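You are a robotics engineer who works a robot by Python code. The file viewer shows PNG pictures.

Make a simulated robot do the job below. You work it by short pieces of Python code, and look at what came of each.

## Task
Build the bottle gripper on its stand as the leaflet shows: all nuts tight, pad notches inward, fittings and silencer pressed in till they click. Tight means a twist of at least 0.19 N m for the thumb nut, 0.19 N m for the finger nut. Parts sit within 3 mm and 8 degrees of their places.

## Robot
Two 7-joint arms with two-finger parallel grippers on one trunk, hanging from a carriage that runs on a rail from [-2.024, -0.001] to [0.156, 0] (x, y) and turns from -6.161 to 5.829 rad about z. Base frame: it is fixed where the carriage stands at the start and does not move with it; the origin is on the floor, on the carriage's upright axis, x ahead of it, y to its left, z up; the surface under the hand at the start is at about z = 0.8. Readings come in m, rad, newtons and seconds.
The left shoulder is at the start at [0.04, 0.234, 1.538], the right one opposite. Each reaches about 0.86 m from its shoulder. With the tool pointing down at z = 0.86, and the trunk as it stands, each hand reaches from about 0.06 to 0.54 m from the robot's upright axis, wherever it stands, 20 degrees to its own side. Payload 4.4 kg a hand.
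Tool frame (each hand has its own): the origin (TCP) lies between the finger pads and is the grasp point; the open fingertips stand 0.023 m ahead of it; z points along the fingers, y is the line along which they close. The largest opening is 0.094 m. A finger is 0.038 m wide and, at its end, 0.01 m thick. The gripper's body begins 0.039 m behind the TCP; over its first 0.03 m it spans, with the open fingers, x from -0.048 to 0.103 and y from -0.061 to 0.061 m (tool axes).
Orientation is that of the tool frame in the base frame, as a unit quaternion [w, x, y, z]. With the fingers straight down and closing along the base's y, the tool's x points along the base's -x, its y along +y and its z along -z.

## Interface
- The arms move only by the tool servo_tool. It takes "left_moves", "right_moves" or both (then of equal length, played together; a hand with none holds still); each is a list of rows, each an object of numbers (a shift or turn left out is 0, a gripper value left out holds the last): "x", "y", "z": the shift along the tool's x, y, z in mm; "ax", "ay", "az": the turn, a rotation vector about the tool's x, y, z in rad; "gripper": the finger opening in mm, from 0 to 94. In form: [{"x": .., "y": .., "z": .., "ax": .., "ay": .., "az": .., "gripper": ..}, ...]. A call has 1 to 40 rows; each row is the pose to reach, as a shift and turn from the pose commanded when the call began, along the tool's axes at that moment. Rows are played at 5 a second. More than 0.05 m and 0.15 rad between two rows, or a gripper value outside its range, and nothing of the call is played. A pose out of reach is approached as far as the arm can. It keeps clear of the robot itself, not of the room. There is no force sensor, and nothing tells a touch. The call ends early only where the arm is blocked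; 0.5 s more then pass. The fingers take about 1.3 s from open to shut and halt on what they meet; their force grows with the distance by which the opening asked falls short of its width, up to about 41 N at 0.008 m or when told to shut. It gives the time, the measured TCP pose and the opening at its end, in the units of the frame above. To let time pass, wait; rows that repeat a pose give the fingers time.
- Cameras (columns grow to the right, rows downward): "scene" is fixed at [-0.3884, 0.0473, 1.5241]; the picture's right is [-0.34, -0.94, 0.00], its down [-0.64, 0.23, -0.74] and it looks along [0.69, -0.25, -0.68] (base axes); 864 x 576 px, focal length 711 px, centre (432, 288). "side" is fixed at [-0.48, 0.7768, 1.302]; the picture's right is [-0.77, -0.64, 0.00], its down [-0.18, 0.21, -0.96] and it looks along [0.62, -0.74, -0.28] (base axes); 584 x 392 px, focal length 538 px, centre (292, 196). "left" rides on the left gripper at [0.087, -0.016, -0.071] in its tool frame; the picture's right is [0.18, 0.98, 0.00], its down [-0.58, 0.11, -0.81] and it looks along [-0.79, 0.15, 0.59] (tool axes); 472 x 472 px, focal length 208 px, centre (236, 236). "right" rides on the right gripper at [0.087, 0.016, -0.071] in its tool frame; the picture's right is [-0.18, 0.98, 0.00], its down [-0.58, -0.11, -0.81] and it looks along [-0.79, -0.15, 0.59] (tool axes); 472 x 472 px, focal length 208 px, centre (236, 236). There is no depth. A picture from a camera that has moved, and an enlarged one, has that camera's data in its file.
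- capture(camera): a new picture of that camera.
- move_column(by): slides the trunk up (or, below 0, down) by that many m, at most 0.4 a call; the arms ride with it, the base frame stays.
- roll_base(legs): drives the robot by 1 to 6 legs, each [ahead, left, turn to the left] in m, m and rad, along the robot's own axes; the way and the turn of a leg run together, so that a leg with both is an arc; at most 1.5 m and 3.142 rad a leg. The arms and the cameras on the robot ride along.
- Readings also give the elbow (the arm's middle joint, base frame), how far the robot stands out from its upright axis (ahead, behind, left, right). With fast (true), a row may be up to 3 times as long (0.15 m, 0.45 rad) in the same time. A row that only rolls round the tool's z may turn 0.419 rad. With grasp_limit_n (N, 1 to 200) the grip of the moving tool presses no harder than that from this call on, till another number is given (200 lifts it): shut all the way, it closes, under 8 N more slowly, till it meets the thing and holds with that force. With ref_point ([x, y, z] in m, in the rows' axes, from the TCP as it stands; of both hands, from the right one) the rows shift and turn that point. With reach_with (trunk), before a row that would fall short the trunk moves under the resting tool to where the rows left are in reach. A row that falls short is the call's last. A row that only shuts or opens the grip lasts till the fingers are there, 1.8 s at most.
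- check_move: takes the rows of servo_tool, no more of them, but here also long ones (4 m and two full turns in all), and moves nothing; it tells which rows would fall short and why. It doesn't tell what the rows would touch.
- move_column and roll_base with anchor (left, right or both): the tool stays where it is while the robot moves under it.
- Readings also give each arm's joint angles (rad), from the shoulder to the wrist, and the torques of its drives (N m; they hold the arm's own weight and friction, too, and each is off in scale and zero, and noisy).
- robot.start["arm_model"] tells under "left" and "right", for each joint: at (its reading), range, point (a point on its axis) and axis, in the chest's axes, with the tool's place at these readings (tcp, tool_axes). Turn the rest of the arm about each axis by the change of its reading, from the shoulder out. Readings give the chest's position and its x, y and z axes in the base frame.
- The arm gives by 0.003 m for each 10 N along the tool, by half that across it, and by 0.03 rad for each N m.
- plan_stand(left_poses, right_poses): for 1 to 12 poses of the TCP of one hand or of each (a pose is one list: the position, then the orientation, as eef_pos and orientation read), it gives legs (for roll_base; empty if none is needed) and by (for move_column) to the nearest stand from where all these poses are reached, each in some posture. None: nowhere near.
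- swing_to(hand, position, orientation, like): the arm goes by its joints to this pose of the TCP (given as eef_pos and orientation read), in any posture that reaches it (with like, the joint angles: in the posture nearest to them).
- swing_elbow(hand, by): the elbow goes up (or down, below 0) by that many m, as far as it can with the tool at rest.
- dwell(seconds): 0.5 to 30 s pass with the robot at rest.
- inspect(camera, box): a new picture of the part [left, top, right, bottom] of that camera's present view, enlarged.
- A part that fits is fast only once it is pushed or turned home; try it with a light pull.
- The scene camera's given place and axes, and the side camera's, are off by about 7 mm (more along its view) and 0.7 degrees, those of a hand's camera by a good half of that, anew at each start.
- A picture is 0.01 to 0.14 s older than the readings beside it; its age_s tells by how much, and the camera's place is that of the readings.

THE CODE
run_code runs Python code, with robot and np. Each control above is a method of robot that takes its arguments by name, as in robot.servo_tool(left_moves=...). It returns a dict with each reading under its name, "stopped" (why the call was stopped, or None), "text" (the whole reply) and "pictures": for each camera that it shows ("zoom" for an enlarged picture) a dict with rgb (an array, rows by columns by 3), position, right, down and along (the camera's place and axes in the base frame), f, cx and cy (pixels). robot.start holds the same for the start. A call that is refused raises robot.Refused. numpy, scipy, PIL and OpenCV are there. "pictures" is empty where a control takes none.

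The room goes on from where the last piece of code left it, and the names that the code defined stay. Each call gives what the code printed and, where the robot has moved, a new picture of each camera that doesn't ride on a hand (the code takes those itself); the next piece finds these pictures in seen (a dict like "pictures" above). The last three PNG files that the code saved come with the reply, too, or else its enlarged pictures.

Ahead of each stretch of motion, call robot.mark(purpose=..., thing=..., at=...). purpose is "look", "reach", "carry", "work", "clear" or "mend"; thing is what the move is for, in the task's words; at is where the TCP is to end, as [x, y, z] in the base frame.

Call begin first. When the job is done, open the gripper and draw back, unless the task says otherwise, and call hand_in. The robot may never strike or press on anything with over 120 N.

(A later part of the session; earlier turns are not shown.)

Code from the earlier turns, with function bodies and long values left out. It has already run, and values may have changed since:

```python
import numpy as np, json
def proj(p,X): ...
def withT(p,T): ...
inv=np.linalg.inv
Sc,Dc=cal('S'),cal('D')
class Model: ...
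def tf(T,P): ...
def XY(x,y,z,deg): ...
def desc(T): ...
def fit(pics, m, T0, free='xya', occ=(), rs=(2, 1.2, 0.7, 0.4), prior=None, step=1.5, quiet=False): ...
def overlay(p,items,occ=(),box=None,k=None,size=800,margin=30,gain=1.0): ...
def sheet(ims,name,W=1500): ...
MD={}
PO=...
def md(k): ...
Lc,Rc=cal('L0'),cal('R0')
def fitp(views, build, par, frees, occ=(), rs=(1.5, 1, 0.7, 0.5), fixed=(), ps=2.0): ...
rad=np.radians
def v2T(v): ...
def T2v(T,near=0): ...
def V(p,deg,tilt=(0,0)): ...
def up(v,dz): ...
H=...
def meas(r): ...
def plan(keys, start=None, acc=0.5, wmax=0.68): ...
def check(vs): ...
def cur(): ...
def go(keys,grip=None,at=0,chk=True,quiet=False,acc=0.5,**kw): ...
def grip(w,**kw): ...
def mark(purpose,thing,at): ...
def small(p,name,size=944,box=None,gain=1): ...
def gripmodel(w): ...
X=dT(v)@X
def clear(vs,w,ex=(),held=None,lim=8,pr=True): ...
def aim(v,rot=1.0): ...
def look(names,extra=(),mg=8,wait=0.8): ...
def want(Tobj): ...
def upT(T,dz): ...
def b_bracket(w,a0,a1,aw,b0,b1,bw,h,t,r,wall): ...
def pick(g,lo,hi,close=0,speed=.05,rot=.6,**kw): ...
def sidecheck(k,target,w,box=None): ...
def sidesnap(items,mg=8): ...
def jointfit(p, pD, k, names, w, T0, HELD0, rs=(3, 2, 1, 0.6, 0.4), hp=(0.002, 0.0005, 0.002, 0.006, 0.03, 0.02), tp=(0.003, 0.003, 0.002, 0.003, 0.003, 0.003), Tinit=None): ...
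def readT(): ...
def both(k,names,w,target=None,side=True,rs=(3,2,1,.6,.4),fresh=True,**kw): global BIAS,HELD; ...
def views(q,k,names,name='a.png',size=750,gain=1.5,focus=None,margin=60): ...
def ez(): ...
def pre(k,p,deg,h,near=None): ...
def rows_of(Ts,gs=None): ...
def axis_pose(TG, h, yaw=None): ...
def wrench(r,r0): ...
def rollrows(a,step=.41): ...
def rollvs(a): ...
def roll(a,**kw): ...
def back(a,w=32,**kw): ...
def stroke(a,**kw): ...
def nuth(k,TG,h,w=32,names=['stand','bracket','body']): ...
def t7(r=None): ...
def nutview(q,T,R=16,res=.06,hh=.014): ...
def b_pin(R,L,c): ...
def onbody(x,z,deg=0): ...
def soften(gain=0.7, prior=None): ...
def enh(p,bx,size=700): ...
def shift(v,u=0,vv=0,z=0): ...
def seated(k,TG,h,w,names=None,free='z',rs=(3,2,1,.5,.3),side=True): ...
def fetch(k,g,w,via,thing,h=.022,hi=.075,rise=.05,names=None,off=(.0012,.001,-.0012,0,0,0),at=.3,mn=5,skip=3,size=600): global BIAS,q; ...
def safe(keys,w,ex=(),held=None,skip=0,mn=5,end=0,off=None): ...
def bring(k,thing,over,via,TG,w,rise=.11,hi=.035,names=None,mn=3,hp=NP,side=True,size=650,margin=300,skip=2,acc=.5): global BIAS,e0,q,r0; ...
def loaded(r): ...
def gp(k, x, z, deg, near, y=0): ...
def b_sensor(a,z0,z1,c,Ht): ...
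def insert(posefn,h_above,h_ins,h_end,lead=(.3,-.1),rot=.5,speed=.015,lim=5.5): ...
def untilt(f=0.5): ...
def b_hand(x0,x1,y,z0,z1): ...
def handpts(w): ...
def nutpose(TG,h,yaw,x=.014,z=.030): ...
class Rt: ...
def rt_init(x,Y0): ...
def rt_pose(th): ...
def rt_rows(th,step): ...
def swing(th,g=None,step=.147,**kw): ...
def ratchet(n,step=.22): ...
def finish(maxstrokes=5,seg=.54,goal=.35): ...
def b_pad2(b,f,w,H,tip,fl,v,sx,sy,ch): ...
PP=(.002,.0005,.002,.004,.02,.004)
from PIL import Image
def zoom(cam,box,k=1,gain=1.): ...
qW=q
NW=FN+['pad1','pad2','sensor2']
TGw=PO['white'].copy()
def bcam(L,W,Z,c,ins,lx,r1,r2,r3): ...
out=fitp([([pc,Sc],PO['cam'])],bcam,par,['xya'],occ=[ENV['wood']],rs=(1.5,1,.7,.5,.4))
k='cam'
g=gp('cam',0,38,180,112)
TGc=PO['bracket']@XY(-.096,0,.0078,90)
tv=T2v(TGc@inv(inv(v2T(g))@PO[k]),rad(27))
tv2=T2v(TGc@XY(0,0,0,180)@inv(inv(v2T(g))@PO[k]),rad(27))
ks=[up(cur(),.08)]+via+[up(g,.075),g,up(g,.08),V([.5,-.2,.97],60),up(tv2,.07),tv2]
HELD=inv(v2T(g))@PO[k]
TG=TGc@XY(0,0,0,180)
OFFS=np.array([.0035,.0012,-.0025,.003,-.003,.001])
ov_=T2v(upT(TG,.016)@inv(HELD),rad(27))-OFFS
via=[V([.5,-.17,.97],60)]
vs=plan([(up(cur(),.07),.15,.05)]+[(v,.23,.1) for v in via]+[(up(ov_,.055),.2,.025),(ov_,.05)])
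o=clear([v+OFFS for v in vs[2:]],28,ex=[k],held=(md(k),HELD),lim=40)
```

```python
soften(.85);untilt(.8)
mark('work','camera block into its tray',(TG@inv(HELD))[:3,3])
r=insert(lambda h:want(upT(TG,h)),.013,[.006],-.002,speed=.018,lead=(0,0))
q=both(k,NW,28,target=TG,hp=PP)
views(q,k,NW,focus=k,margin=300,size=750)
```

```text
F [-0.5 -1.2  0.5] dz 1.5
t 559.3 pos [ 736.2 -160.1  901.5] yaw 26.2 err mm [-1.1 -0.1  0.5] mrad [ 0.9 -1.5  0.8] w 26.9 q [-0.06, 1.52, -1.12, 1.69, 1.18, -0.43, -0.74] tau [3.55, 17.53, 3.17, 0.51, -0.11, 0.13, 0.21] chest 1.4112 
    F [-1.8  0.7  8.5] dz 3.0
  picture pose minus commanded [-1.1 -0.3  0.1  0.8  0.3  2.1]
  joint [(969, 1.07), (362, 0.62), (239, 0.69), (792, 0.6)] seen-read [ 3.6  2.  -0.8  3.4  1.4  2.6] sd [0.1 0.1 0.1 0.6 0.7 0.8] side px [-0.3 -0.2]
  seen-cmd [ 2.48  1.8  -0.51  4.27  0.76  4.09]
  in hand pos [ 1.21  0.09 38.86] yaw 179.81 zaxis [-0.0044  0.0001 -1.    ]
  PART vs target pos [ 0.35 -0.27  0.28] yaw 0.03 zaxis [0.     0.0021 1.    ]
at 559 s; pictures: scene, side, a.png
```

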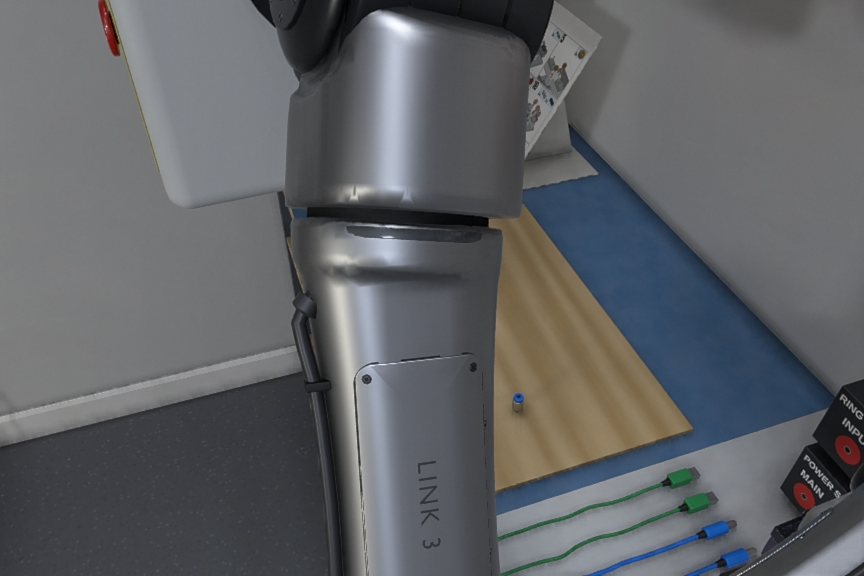

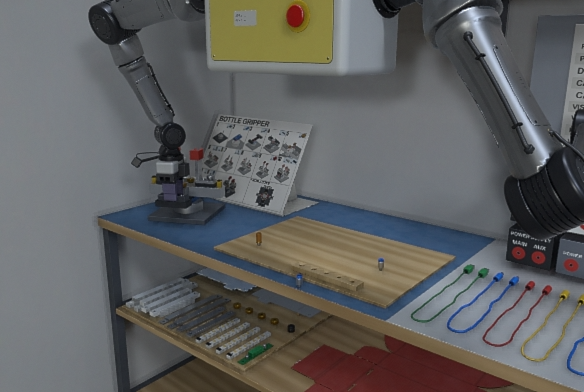

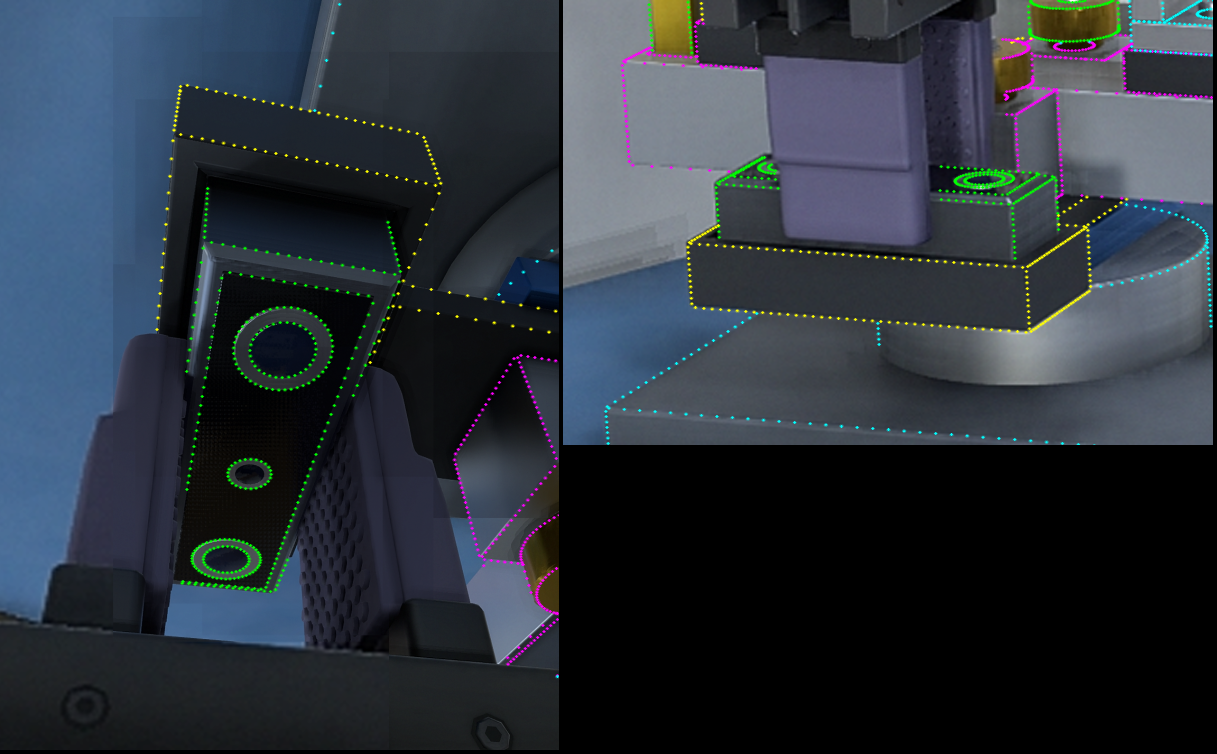

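```python
mark('clear','camera block',cur())
grip(44);PO['cam']=upT(TG,.0002)
for n in('stand','fit','sil'):
    m=MD[n];print(n,[np.round(Dd[:6],1).tolist() for N,Dd in m.sol],m.circ,m.cyl)
ims=[]
for n in('sil','fit1','fit2'):
    p=sidesnap([(md(n),PO[n])],6);ims+=[small(p,None,330,box=p['box'],gain=1.5),overlay(p,[(md(n),PO[n])],box=p['box'],size=330,gain=1.5)]
    ims.append(overlay(Sc,[(md(n),PO[n])],size=400,gain=1.3))
sheet(ims,'a.png')
for n in('sil','fit1','fit2'):
    for yaw in(27,60,100):
        g_=gp(n,0,37,yaw,yaw);print(n,yaw,check([up(cur(),.05),V([.55,-.2,.97],(27+yaw)/2),up(g_,.075),g_])[:230])
```

```text
t 560.3 pos [ 736.7 -159.6  899.5] yaw 26.2 err mm [-0.6  0.4 -1.5] mrad [ 0.9 -1.5  0.8] w 43.9 q [-0.06, 1.51, -1.12, 1.68, 1.18, -0.43, -0.75] tau [4.23, 19.55, 3.63, 1.44, 0.04, 0.0, 0.17] chest 1.4110 
stand [[15.8, 0.0, 90.0, 88.7, 90.0, 88.7], [42.6, -15.8, 45.8, 45.8, 45.8, 45.8], [88.6, -42.6, 33.6, 31.6, 27.7, 22.1], [88.6, -42.6, -25.9, -23.8, -19.9, -14.4], [110.3, -90.6, 33.7, 31.7, 27.8, 22.2], [110.3, -90.6, -25.8, -23.8, -19.8, -14.3]] [(0, 0, np.float64(42.60167235139835), np.float64(46.179066778075054))] [(0, 0, np.float64(46.179066778075054), np.float64(15.762494283575707), np.float64(42.60167235139835)), (30, 0, np.float64(3.907130737508064), np.float64(42.60167235139835), np.float64(88.60167235139835)), (-30, 0, np.float64(3.907130737508064), np.float64(42.60167235139835), np.float64(88.60167235139835)), (30, 0, 4, np.float64(90.60167235139835), 110.3), (-30, 0, 4, np.float64(90.60167235139835), 110.3)]
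fit [[23.0, -8.0, 6.9, 6.9, 6.9, 6.9], [28.0, -23.0, 6.4, 6.4, 6.4, 6.4]] [(0, 0, 8, 7), (0, 0, 28, 6.5), (0, 0, 28, 3)] [(0, 0, 7, 8, 23), (0, 0, 6.5, 23, 28)]
sil [[33.0, -12.0, 6.9, 6.9, 6.9, 6.9], [12.0, -8.0, 7.4, 7.4, 7.4, 7.4]] [(0, 0, 8, 7.5)] [(0, 0, 7, 12, 33), (0, 0, 7.5, 8, 12)]
sil 27 every row is in reach
sil 60 every row is in reach
sil 100 every row is in reach
fit1 27 every row is in reach
fit1 60 every row is in reach
fit1 100 every row is in reach
fit2 27 every row is in reach
fit2 60 every row is in reach
fit2 100 every row is in reach
at 560 s; pictures: scene, side, a.png
```

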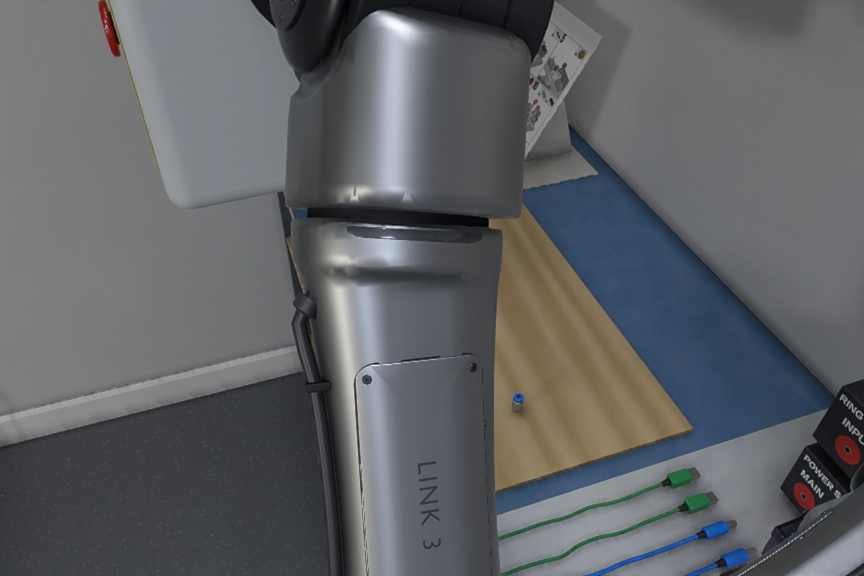

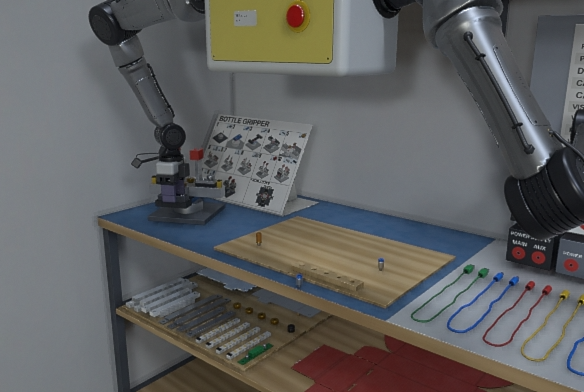

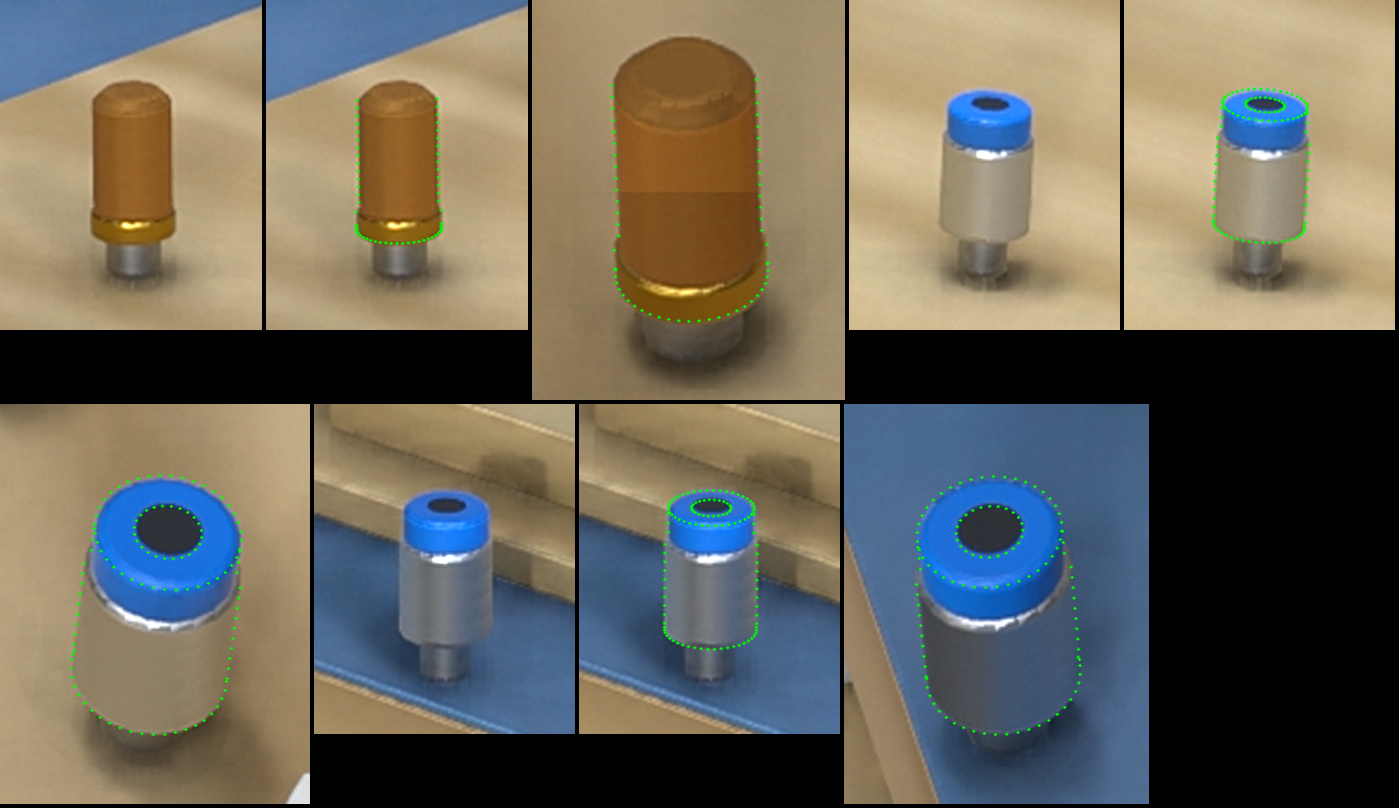

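```python
def bsil(rs,zs,rc,zc,rb,zb):
    m=Model().cylinder(0,0,rb,zc,zb,top=True,bottom=False).cylinder(0,0,rc,zs,zc,top=False).cylinder(0,0,rs,1,zs,top=False,bottom=False);return m
def bfit(rs,zs,rb,zb,rc,zc,rh):
    m=Model().cylinder(0,0,rb,zs,zb,top=False).cylinder(0,0,rc,zb+.5,zc-.7,top=False,bottom=False).cylinder(0,0,rs,1,zs,top=False,bottom=False).circle(0,0,zc,rh).circle(0,0,zc-.4,rc-.15);return m
ps={n:sidesnap([(md(n),PO[n])],6) for n in('sil','fit1','fit2')}
o1=fitp([([ps['sil'],Sc,Lc,Rc],PO['sil'])],bsil,dict(rs=4.9,zs=8,rc=7.5,zc=12,rb=7,zb=33),['xyz'],fixed=('zs',),rs=(1,.7,.5,.4))
o2=fitp([([ps[n],Sc],PO[n]) for n in('fit1','fit2')],bfit,dict(rs=3.9,zs=8,rb=7,zb=23,rc=6.5,zc=28,rh=3),['xyz']*2,fixed=('zs',),rs=(1,.7,.5,.4))
ims=[overlay(p,[(o1[0],o1[1][0])],size=400,gain=1.4) for p in(ps['sil'],Sc,Lc,Rc)]
ims+=[overlay(p,[(o2[0],T_)],size=400,gain=1.4) for n,T_ in zip(('fit1','fit2'),o2[1]) for p in(ps[n],Sc)]
sheet(ims,'a.png')
```

```text
{'rs': 4.9, 'rc': 7.33, 'zc': 12.0, 'rb': 6.96, 'zb': 31.92} med 0.32 inl 0.92
    pos [ 422.2  -176.18  804.92] yaw 0.00 zaxis [0. 0. 1.]
{'rs': 3.78, 'rb': 6.94, 'zb': 23.0, 'rc': 6.42, 'zc': 28.03, 'rh': 2.78} med 0.40 inl 0.92
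    pos [  98.13 -238.28  804.63] yaw 0.00 zaxis [0. 0. 1.]
    pos [195.09 -61.48 797.02] yaw 0.00 zaxis [0. 0. 1.]
at 560 s; pictures: a.png
```

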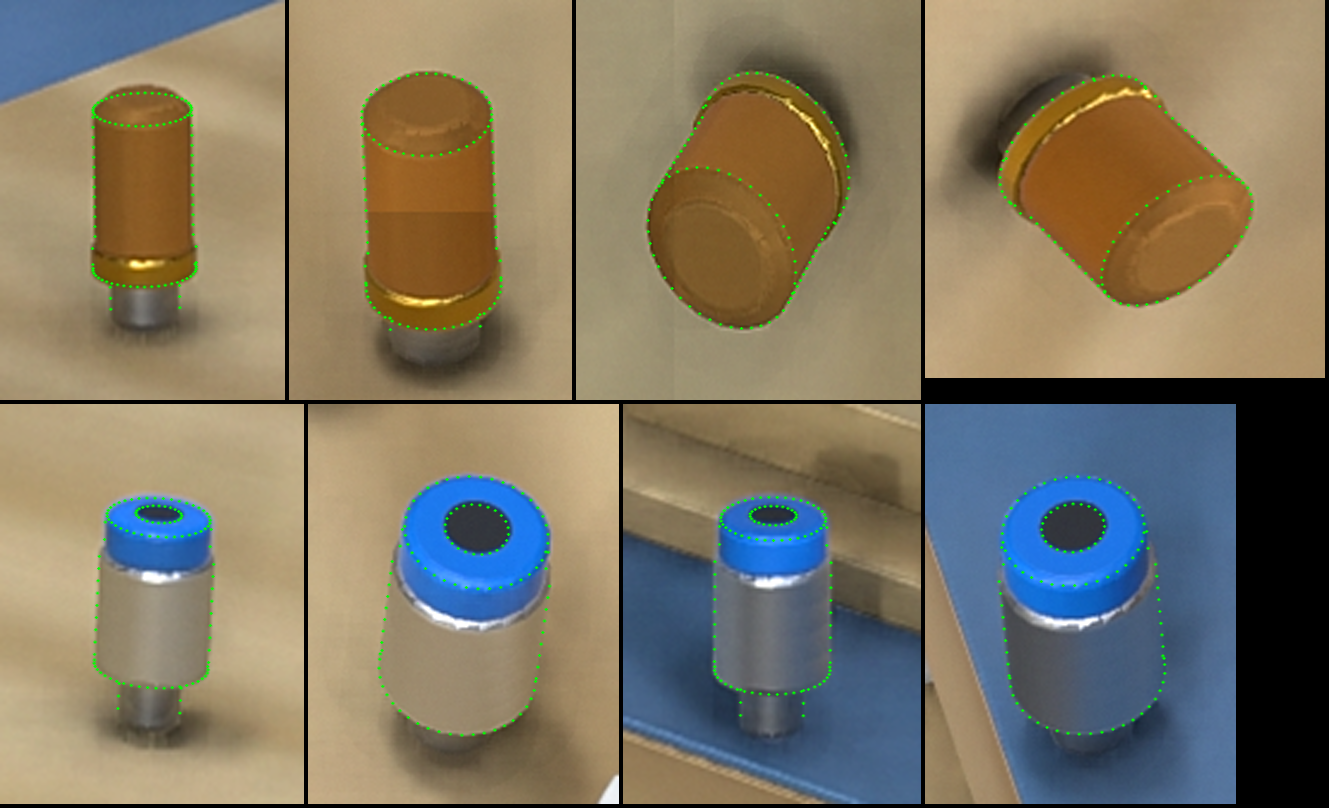

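```python
MD['sil']=o1[0];PO['sil']=o1[1][0];MD['fit']=o2[0];PO['fit1'],PO['fit2']=o2[1]
MD['sil'].cylinder(0,0,5,32,34,top=False,bottom=False,sil=False)
k='sil';g=gp(k,0,38,30,30)
via=[V([.58,-.165,.955],28)]
vs=plan([(up(cur(),.05),.1,.025)]+[(v,.23,.1) for v in via]+[(up(g,.075),.23,.05),(up(g,.03),.1)])
o=clear([cur()+H.off]+[v+OFFS for v in vs],44,lim=30)
fetch(k,g,36,via,'silencer',h=.028,hi=.075,rise=.05,at=.35,off=(.001,.0008,-.002,0,0,0))
```

```text
clearance {'blue': (21.6, 'finger', 0.0), 'bracket': (4.2, 'finger', 0.0), 'body': (15.2, 'finger', 0.03), 'cam': (7.1, 'finger', 0.03), 'nutb2': (17.2, 'finger', 0.03), 'stand': (25.5, 'finger', 0.03), 'pad1': (17.7, 'wrist', 0.03), 'pad2': (16.6, 'wrist', 0.03), 'sil': (14.2, 'finger', 1.0)}
clearance {}
clearance {'sil': (10.7, 'finger', 0.67)}
t 563.2 pos [ 421.5 -177.8  873.5] yaw 29.8 err mm [ 0.3 -0.8  0.6] mrad [-4.1  0.5 -1.9] w 36.0 q [0.05, 0.98, -1.18, 2.09, 0.41, -1.19, 0.1] tau [4.65, 9.51, 3.31, 7.3, 0.09, -0.06, 0.17] chest 1.4124 
  picture pose minus commanded [ 0.3 -0.2  0.3 -6.4  2.1  0. ]
  joint [(98, 0.24)] seen-read [ 0.6  2.2 -1.3  0.   0.1  0.4] sd [0.4 0.3 0.6 3.  2.8 2.9] side px [0. 0.]
  seen-cmd [ 0.95  1.63 -0.87 -5.22  1.43 -0.56]
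  in tool pos [-0.45  0.81 67.13] yaw 29.70 zaxis [ 0.0012 -0.001  -1.    ]
at 563 s; pictures: scene, side, a.png
```

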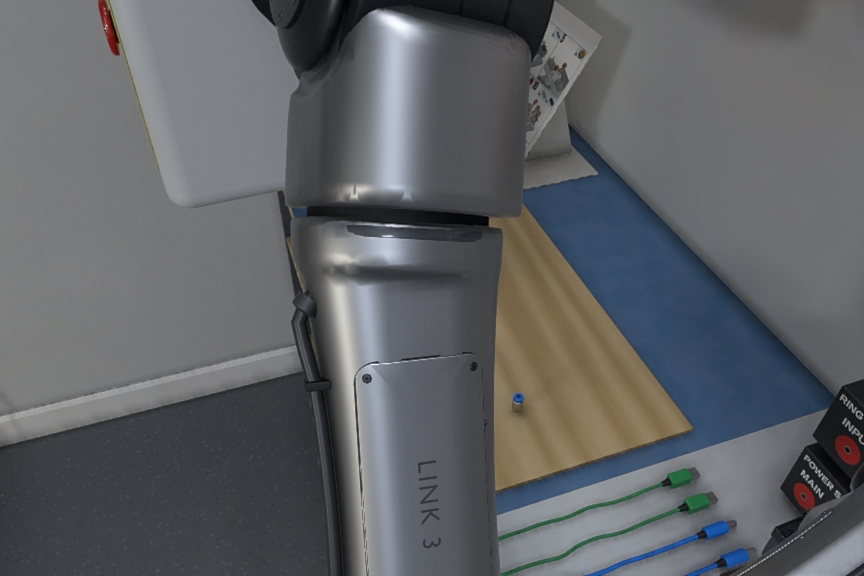

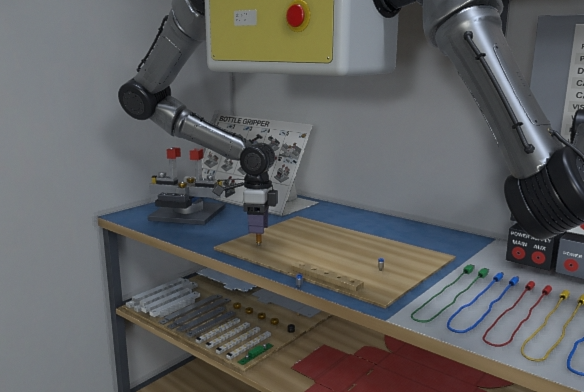

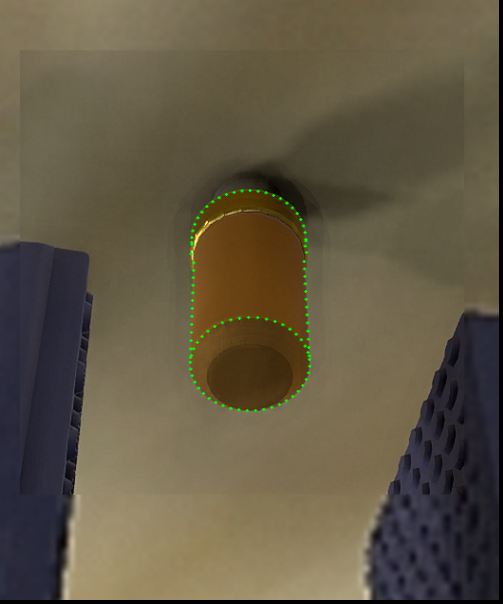

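```python
mark('reach','silencer',g)
r=pick(g,10.5,15.5)
HELD=inv(v2T(g))@PO[k];print(desc(HELD))
def inhand(k,w,side=True):
    # the part in the hand camera alone, and against the fingers in the side picture
    global HELD
    Tt=v2T(T2v(meas(H.last),H.yaw)+H.bias);PO[k]=Tt@HELD
    p=withT(look([k]),X);gm=gripmodel(w)
    pD=sidesnap([(gm,Tt),(md(k),PO[k])],4)
    return p,pD,gm,Tt
p,pD,gm,Tt=inhand(k,14)
Hh=fit([p],md(k),HELD,'xyz',occ=[(gm,np.eye(4))],rs=(1.5,1,.6,.4),prior=[.002,.002,.002,1,1,1]);print('hand only',desc(Hh))
sheet([overlay(p,[(md(k),Hh),(gm,np.eye(4))],size=700,gain=1.5),overlay(pD,[(md(k),Tt@Hh),(gm,Tt)],box=pD['box'],size=700,gain=1.5)],'a.png')
```

```text
t 564.4 pos [ 420.5 -177.   843.4] yaw 30.1 err mm [-0.7  0.6 -0.7] mrad [ 0.  -5.7  0.1] w 36.0 q [0.04, 0.94, -1.18, 2.0, 0.38, -1.13, 0.09] tau [4.44, 8.9, 2.98, 6.98, 0.03, -0.01, 0.15] chest 1.4124 
t 565.4 pos [ 420.6 -177.   843.5] yaw 30.1 err mm [-0.6  0.6 -0.6] mrad [ 0.  -5.7  0.1] w 12.6 q [0.04, 0.94, -1.18, 2.0, 0.38, -1.13, 0.09] tau [4.98, 9.07, 3.1, 6.94, 0.15, -0.01, 0.12] chest 1.4124 
pos [ 0. -0. 38.] yaw 30.00 zaxis [ 0.  0. -1.]
  picture pose minus commanded [ 0.3  0.8 -0.9  0.2 -5.7  0.3]
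  fit n [30] med px 0.80 inl 0.83 d [0.48 0.1  0.84 0.   0.   0.  ]
hand only pos [ 0.47  0.15 37.16] yaw 30.00 zaxis [ 0.  0. -1.]
at 565 s; pictures: scene, side, a.png
```

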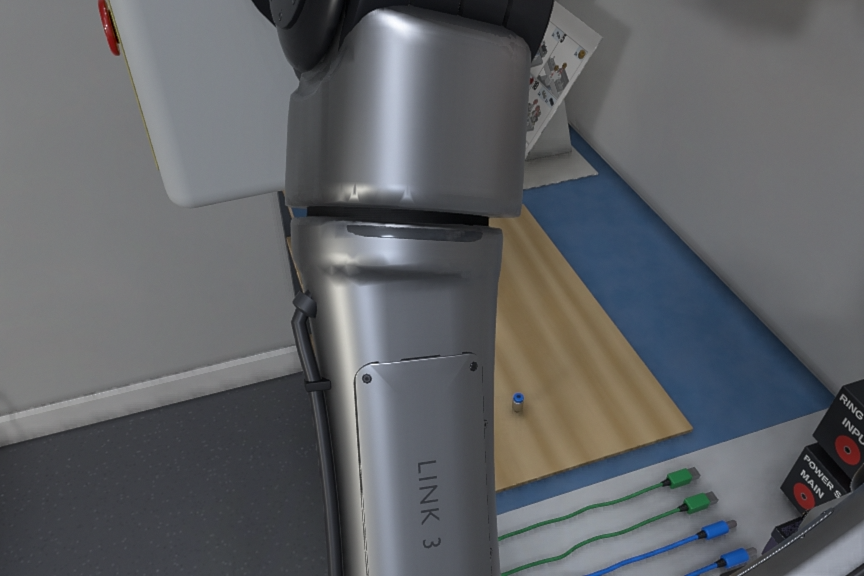

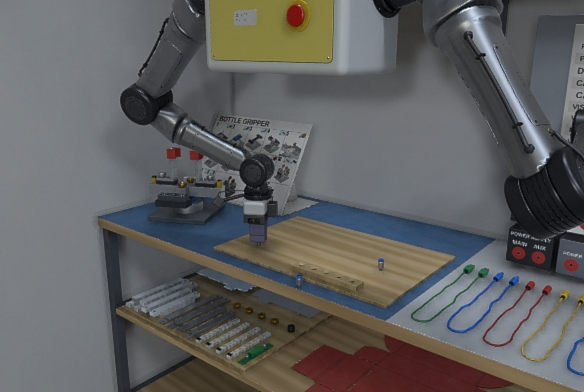

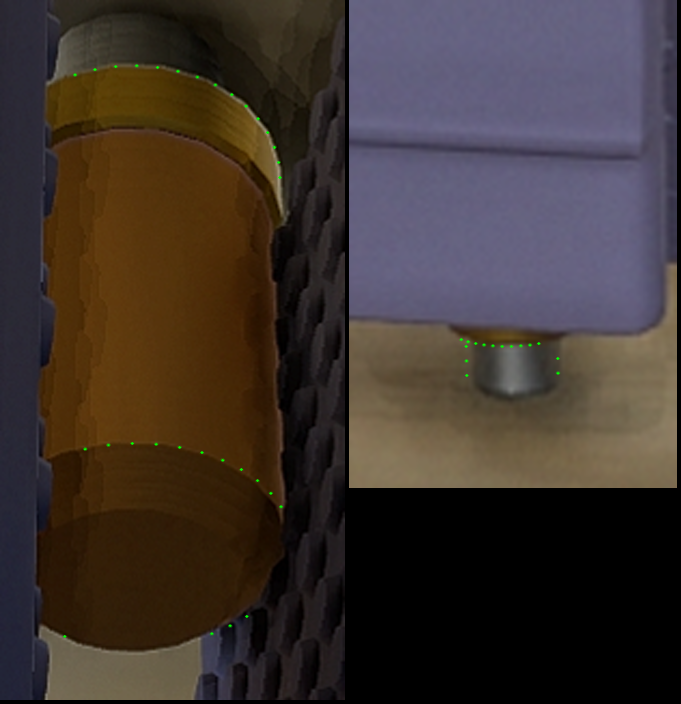

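```python
HELD=np.eye(4);HELD[:3,:3]=np.diag([1.,-1,-1]);HELD[:3,3]=[.0003,.00015,.0375]
def seat(x): return PO['white']@XY(x,0,.022,0)
TG=seat(0)
OFFS=np.array([.0035,.0014,-.002,.004,-.002,-.002])
ov_=T2v(upT(TG,.013)@inv(HELD),rad(27))-OFFS;print(ov_)
via=[V([.56,-.29,.99],28),V([.73,-.365,1.02],27)]
vs=plan([(up(cur(),.05),.15,.05)]+[(v,.23,.1) for v in via]+[(up(ov_,.06),.2,.025),(ov_,.05)])
o=clear([v+OFFS for v in vs[2:]],14,ex=[k],held=(md(k),HELD),lim=45)
assert min(v[0] for n,v in o.items() if n not in('white','board'))>12
bring(k,'silencer',ov_,via,TG,14,hi=.06,hp=(.0007,.0004,.0007,.006,.02,.0001),rise=.05,names=NW+['white'],size=750)
print(H.last['left_elbow'])
```

```text
[ 0.8219 -0.3283  0.9358  0.4602  0.002   0.002 ]
clearance {'pad2': (20.4, 'finger', 0.71), 'finger1': (30.8, 'body', 1.0), 'pad1': (22.4, 'cam', 1.0), 'finger2': (30.8, 'body', 1.0), 'nutb1': (28.9, 'finger', 1.0), 'stand': (37.2, 'finger', 1.0), 'body': (29.7, 'finger', 1.0), 'white': (7.0, 'held', 1.0), 'bracket': (27.1, 'held', 1.0), 'blue': (44.5, 'held', 1.0)}
clearance {'white': (7.0, 'held', 1.0)}
t 569.7 pos [ 822.  -328.   933.9] yaw 26.6 err mm [ 0.1  0.3 -1.9] mrad [ 4. -2. -2.] w 12.6 q [0.35, 1.28, -0.96, 1.18, 1.51, -0.92, -1.32] tau [9.89, 18.92, 6.85, 0.09, 0.09, -0.02, 0.08] chest 1.4147 
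  picture pose minus commanded [-0.1  1.5 -2.8  4.3 -1.3 -1.5]
  joint [(1510, 0.95), (31, 0.32)] seen-read [ 2.6  1.7 -0.6  4.6  1.4 -3.5] sd [0.  0.  0.  0.4 0.5 0.6] side px [0. 0.]
  seen-cmd [ 2.6   2.56 -2.94  8.75 -0.22 -5.22]
  in hand pos [ 0.14  0.04 37.53] yaw -0.00 zaxis [-0.0012 -0.0004 -1.    ]
  PART vs target pos [-0.31  1.56 12.04] yaw 0.27 zaxis [-0.0049  0.0003  1.    ]
[0.7376, -0.0844, 1.2982]
at 570 s; pictures: scene, side, a.png
```

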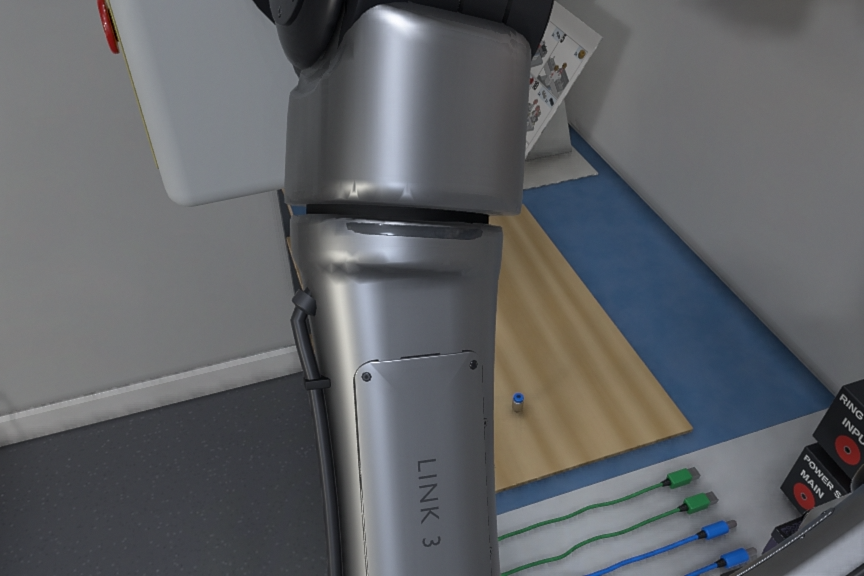

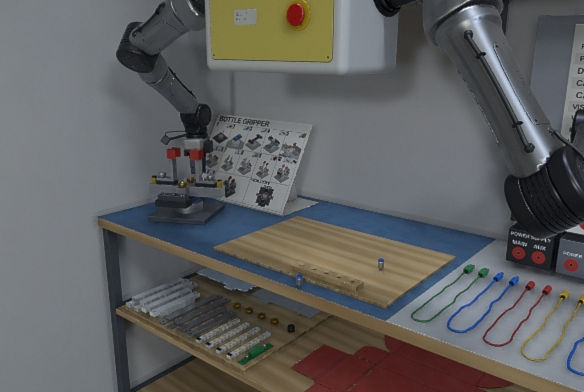

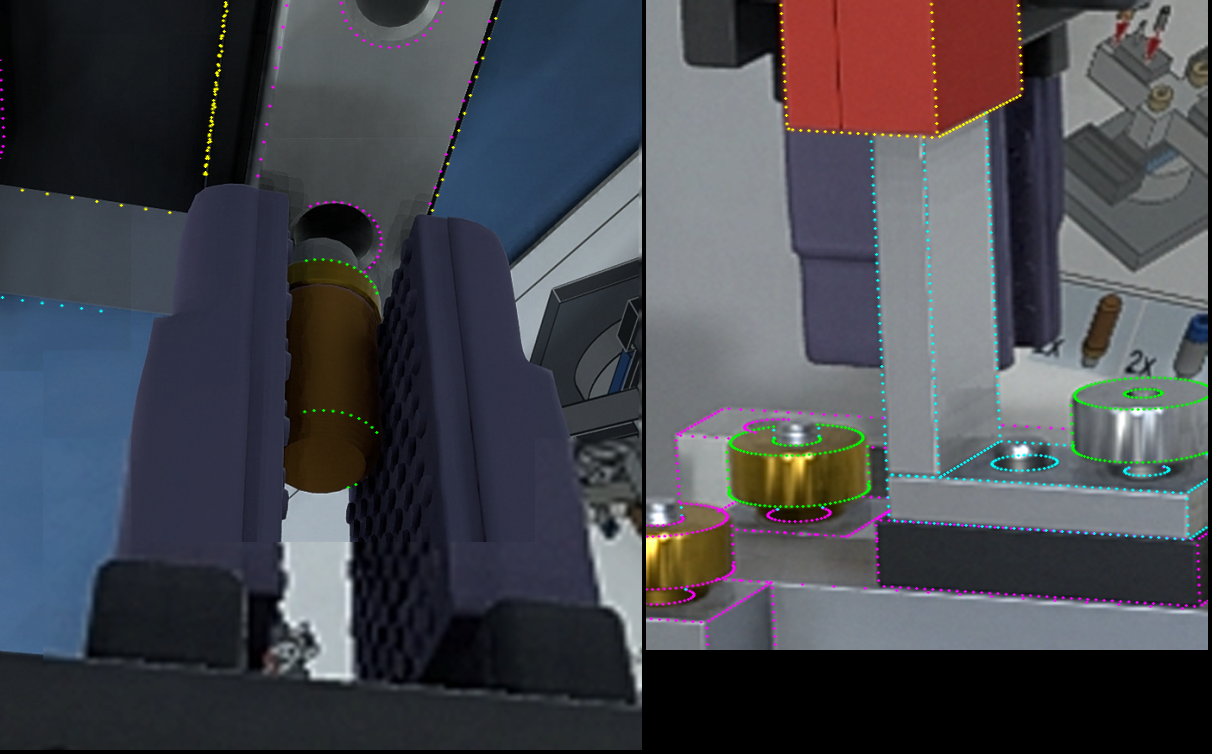

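```python
def occs(w,k): return [(gripmodel(w),H.seen),(md(k),PO[k])]+[(md(j),PO[j]) for j in NW]
Tw=fit([q],md('white'),PO['white'],'xyza',occ=occs(14,k),rs=(1.5,1,.6,.4),prior=[.002,.002,.001,1,1,.02])
print(desc(inv(TGw)@Tw))
uv=proj(q,tf(Tw,md('white').sample(np.array([500.,0,0]),5)[0]*1e-3));box=[uv[:,0].min()-150,uv[:,1].min()-60,uv[:,0].max()+100,uv[:,1].min()+900]
sheet([overlay(q,[(md('white'),Tw),(md(k),PO[k]),(md('bracket'),PO['bracket'])],occ=occs(14,k),box=box,size=1000,gain=1.6),small(q,None,1000,box=box,gain=1.8)],'a.png',W=1600)
```

```text
fit n [112] med px 0.63 inl 0.71 d [2.07 1.06 4.42 0.   0.   6.7 ]
pos [2.07 1.06 4.42] yaw 0.38 zaxis [0. 0. 1.]
at 570 s; pictures: a.png
```

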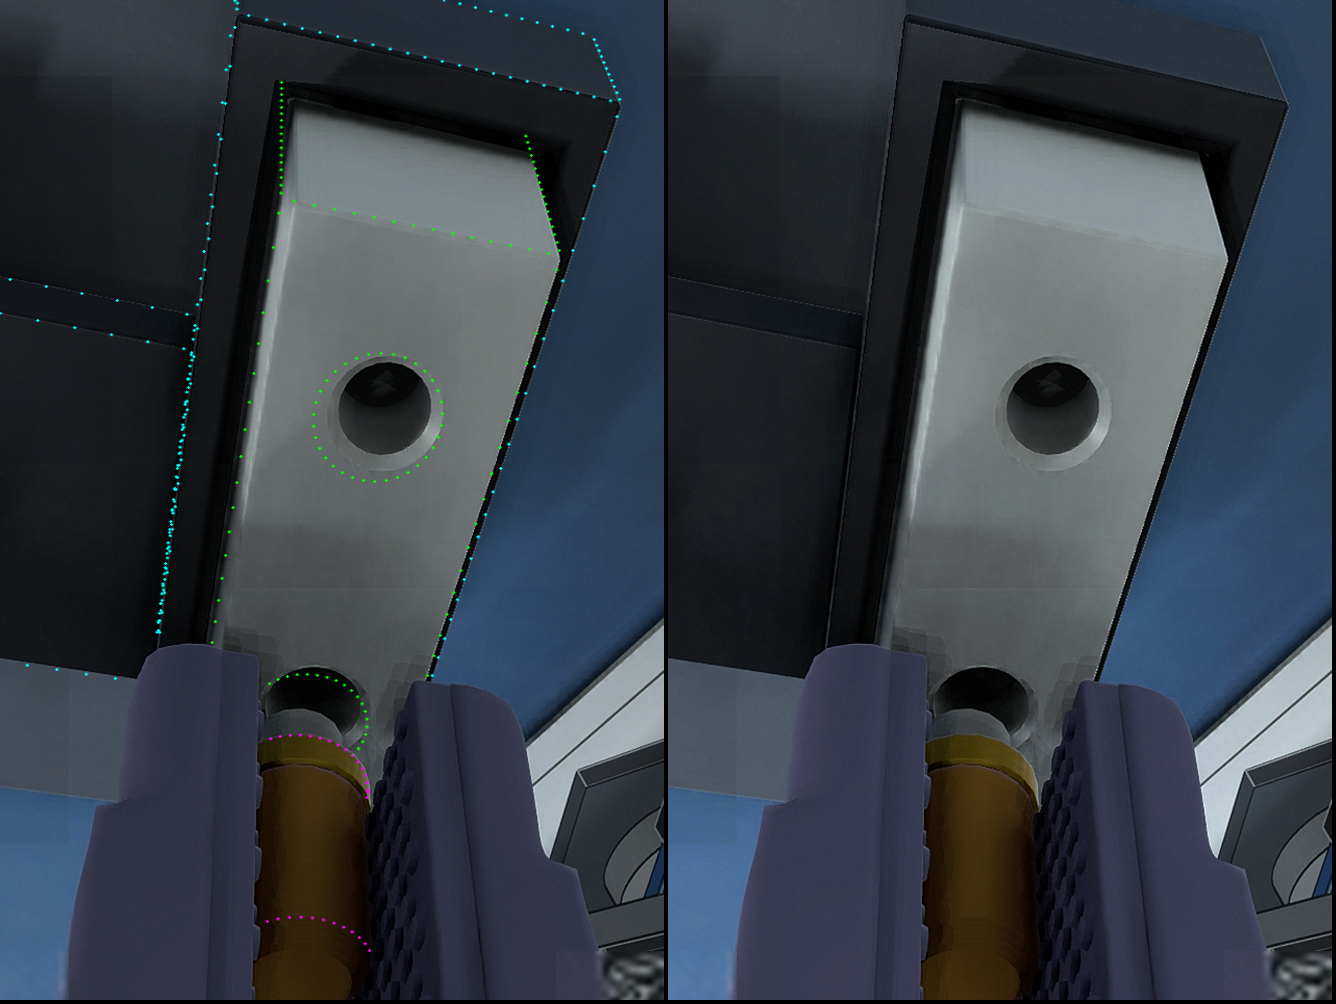

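```python
def bwhite(L,W,Z,hx,ro,ri,rmo,rmi,c):
    m=Model().box(-L/2,L/2,-W/2,W/2,0,Z-c-.01,edges=False);m.rect(-L/2,L/2,-W/2,W/2,Z)
    for sx in(1,-1):
        for sy in(1,-1): m.seg.append(([sx*L/2,sy*W/2,0],[sx*L/2,sy*W/2,Z]))
    m.rect(-L/2,L/2,-W/2,W/2,0)
    for x,a,b in((hx,ro,ri),(-hx,ro,ri),(0,rmo,rmi)): m.circle(x,0,Z,a).circle(x,0,Z-c,b)
    return m
Tw0=XY(.02487,-.26052,.80464,40.29)
ow=fitp([([qW],Tw0)],bwhite,dict(L=96,W=22,Z=30,hx=33,ro=5.3,ri=4.3,rmo=6.3,rmi=5.3,c=1),['xyza'],fixed=('L','W','Z','c'),rs=(.7,.5,.4,.3))
mw=ow[0]
Tw=fit([q],mw,PO['white'],'xya',occ=occs(14,k),rs=(.8,.6,.4,.3),prior=[.002,.002,.001,1,1,.02]);print(desc(inv(TGw)@Tw))
Tw2=fit([q],mw,Tw,'xyza',occ=occs(14,k),rs=(.4,.3),prior=[.002,.002,.001,1,1,.02]);print(desc(inv(TGw)@Tw2))
sheet([overlay(q,[(mw,Tw),(md(k),PO[k]),(md('bracket'),PO['bracket'])],occ=occs(14,k),box=box,size=1000,gain=1.6),overlay(qW,[(mw,ow[1][0])],size=1000,gain=1.3)],'a.png',W=1600)
```

```text
{'hx': 33.05, 'ro': 5.12, 'ri': 4.09, 'rmo': 6.22, 'rmi': 5.23} med 0.30 inl 0.87
    pos [  24.89 -260.43  805.09] yaw 40.32 zaxis [0. 0. 1.]
  fit n [165] med px 0.30 inl 0.78 d [ 0.36 -0.16  0.    0.    0.    5.71]
pos [ 0.36 -0.16  0.  ] yaw 0.33 zaxis [0. 0. 1.]
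  fit n [166] med px 0.26 inl 0.78 d [-0.05 -0.03 -0.11  0.    0.    0.1 ]
pos [ 0.3  -0.19 -0.11] yaw 0.33 zaxis [0. 0. 1.]
at 570 s; pictures: a.png
```

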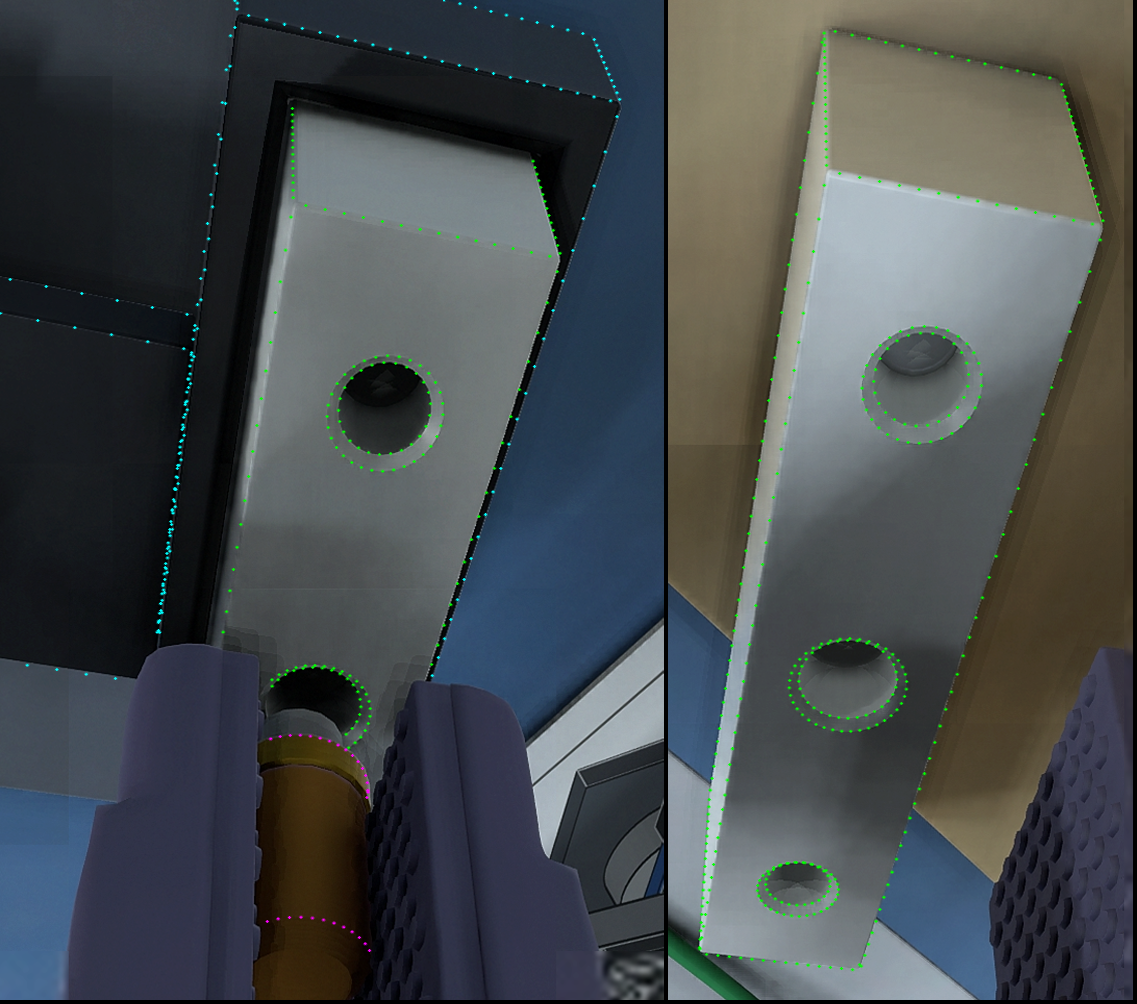

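```python
MD['white']=mw;PO['white']=Tw;TG=seat(0);print(desc(inv(TG)@PO[k]))
HELD[:3,:3]=np.diag([1.,-1,-1]);soften(.9)
mark('work','silencer into the middle hole',(TG@inv(HELD))[:3,3])
P=lambda h: aim(axis_pose(TG,h,rad(26.7)),.6)
r=go([(P(.011),.02,.001),(P(.004),.012)],chk=False);loaded(r)
HP=(.0007,.0004,.0015,.006,.02,.0001)
def status(k,w=14,names=None,size=800):
    global q
    names=names or NW
    q=both(k,names+['white'],w,hp=HP,side=False,rs=(2,1,.6,.4,.3))
    Tw=fit([q],md('white'),PO['white'],'xyzija',occ=occs(w,k),rs=(1,.6,.4,.3),prior=[.001,.001,.002,.02,.02,.01],quiet=True)
    print('  block vs its rest',desc(inv(PO['white'])@Tw));print('  PART vs seat',desc(inv(Tw@inv(PO['white'])@TG)@PO[k]))
    uv=proj(q,tf(PO[k],np.array([[0,0,.008]])))[0];box=[uv[0]-330,uv[1]-480,uv[0]+330,uv[1]+330]
    sheet([overlay(q,[(md('white'),Tw),(md(k),PO[k]),(md('bracket'),PO['bracket'])],occ=occs(w,k),box=box,size=size,gain=1.7),small(q,None,size,box=[uv[0]-130,uv[1]-130,uv[0]+130,uv[1]+130],gain=2)],'a.png',W=1600)
    return Tw
status(k)
```

```text
pos [-0.66  1.72 12.04] yaw -0.06 zaxis [-0.0048  0.0003  1.    ]
t 572.1 pos [ 822.7 -330.4  925. ] yaw 0.0 err mm [-0.6 -1.2 -2.6] mrad [-3.2 -4.2 -2.9] w 12.6 q [0.34, 1.25, -0.96, 1.15, 1.51, -0.91, -1.8] tau [10.27, 19.86, 6.57, 0.9, 0.18, -0.08, 0.13] chest 1.4147 
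    F [ 1.8 -1.4 -2.4] dz -0.3
  picture pose minus commanded [-1.2 -0.7 -1.7  1.  -3.5 -0.9]
  joint [(1264, 0.98), (31, 0.29)] seen-read [ 3.2  3.3 -1.2  4.6  2.1 -2.8] sd [0.1 0.  0.1 0.5 0.6 0.6] side px [0. 0.]
  seen-cmd [ 2.27  2.3  -3.35  3.46 -1.77 -4.76]
  in hand pos [ 0.42  0.14 37.61] yaw -0.00 zaxis [-0.0094 -0.0001 -1.    ]
  block vs its rest pos [-0.7  -0.06 -0.38] yaw -0.28 zaxis [-0.0009  0.0033  1.    ]
  PART vs seat pos [ 0.53 -0.25  3.8 ] yaw -26.27 zaxis [-0.0084  0.0031  1.    ]
at 572 s; pictures: scene, side, a.png
```

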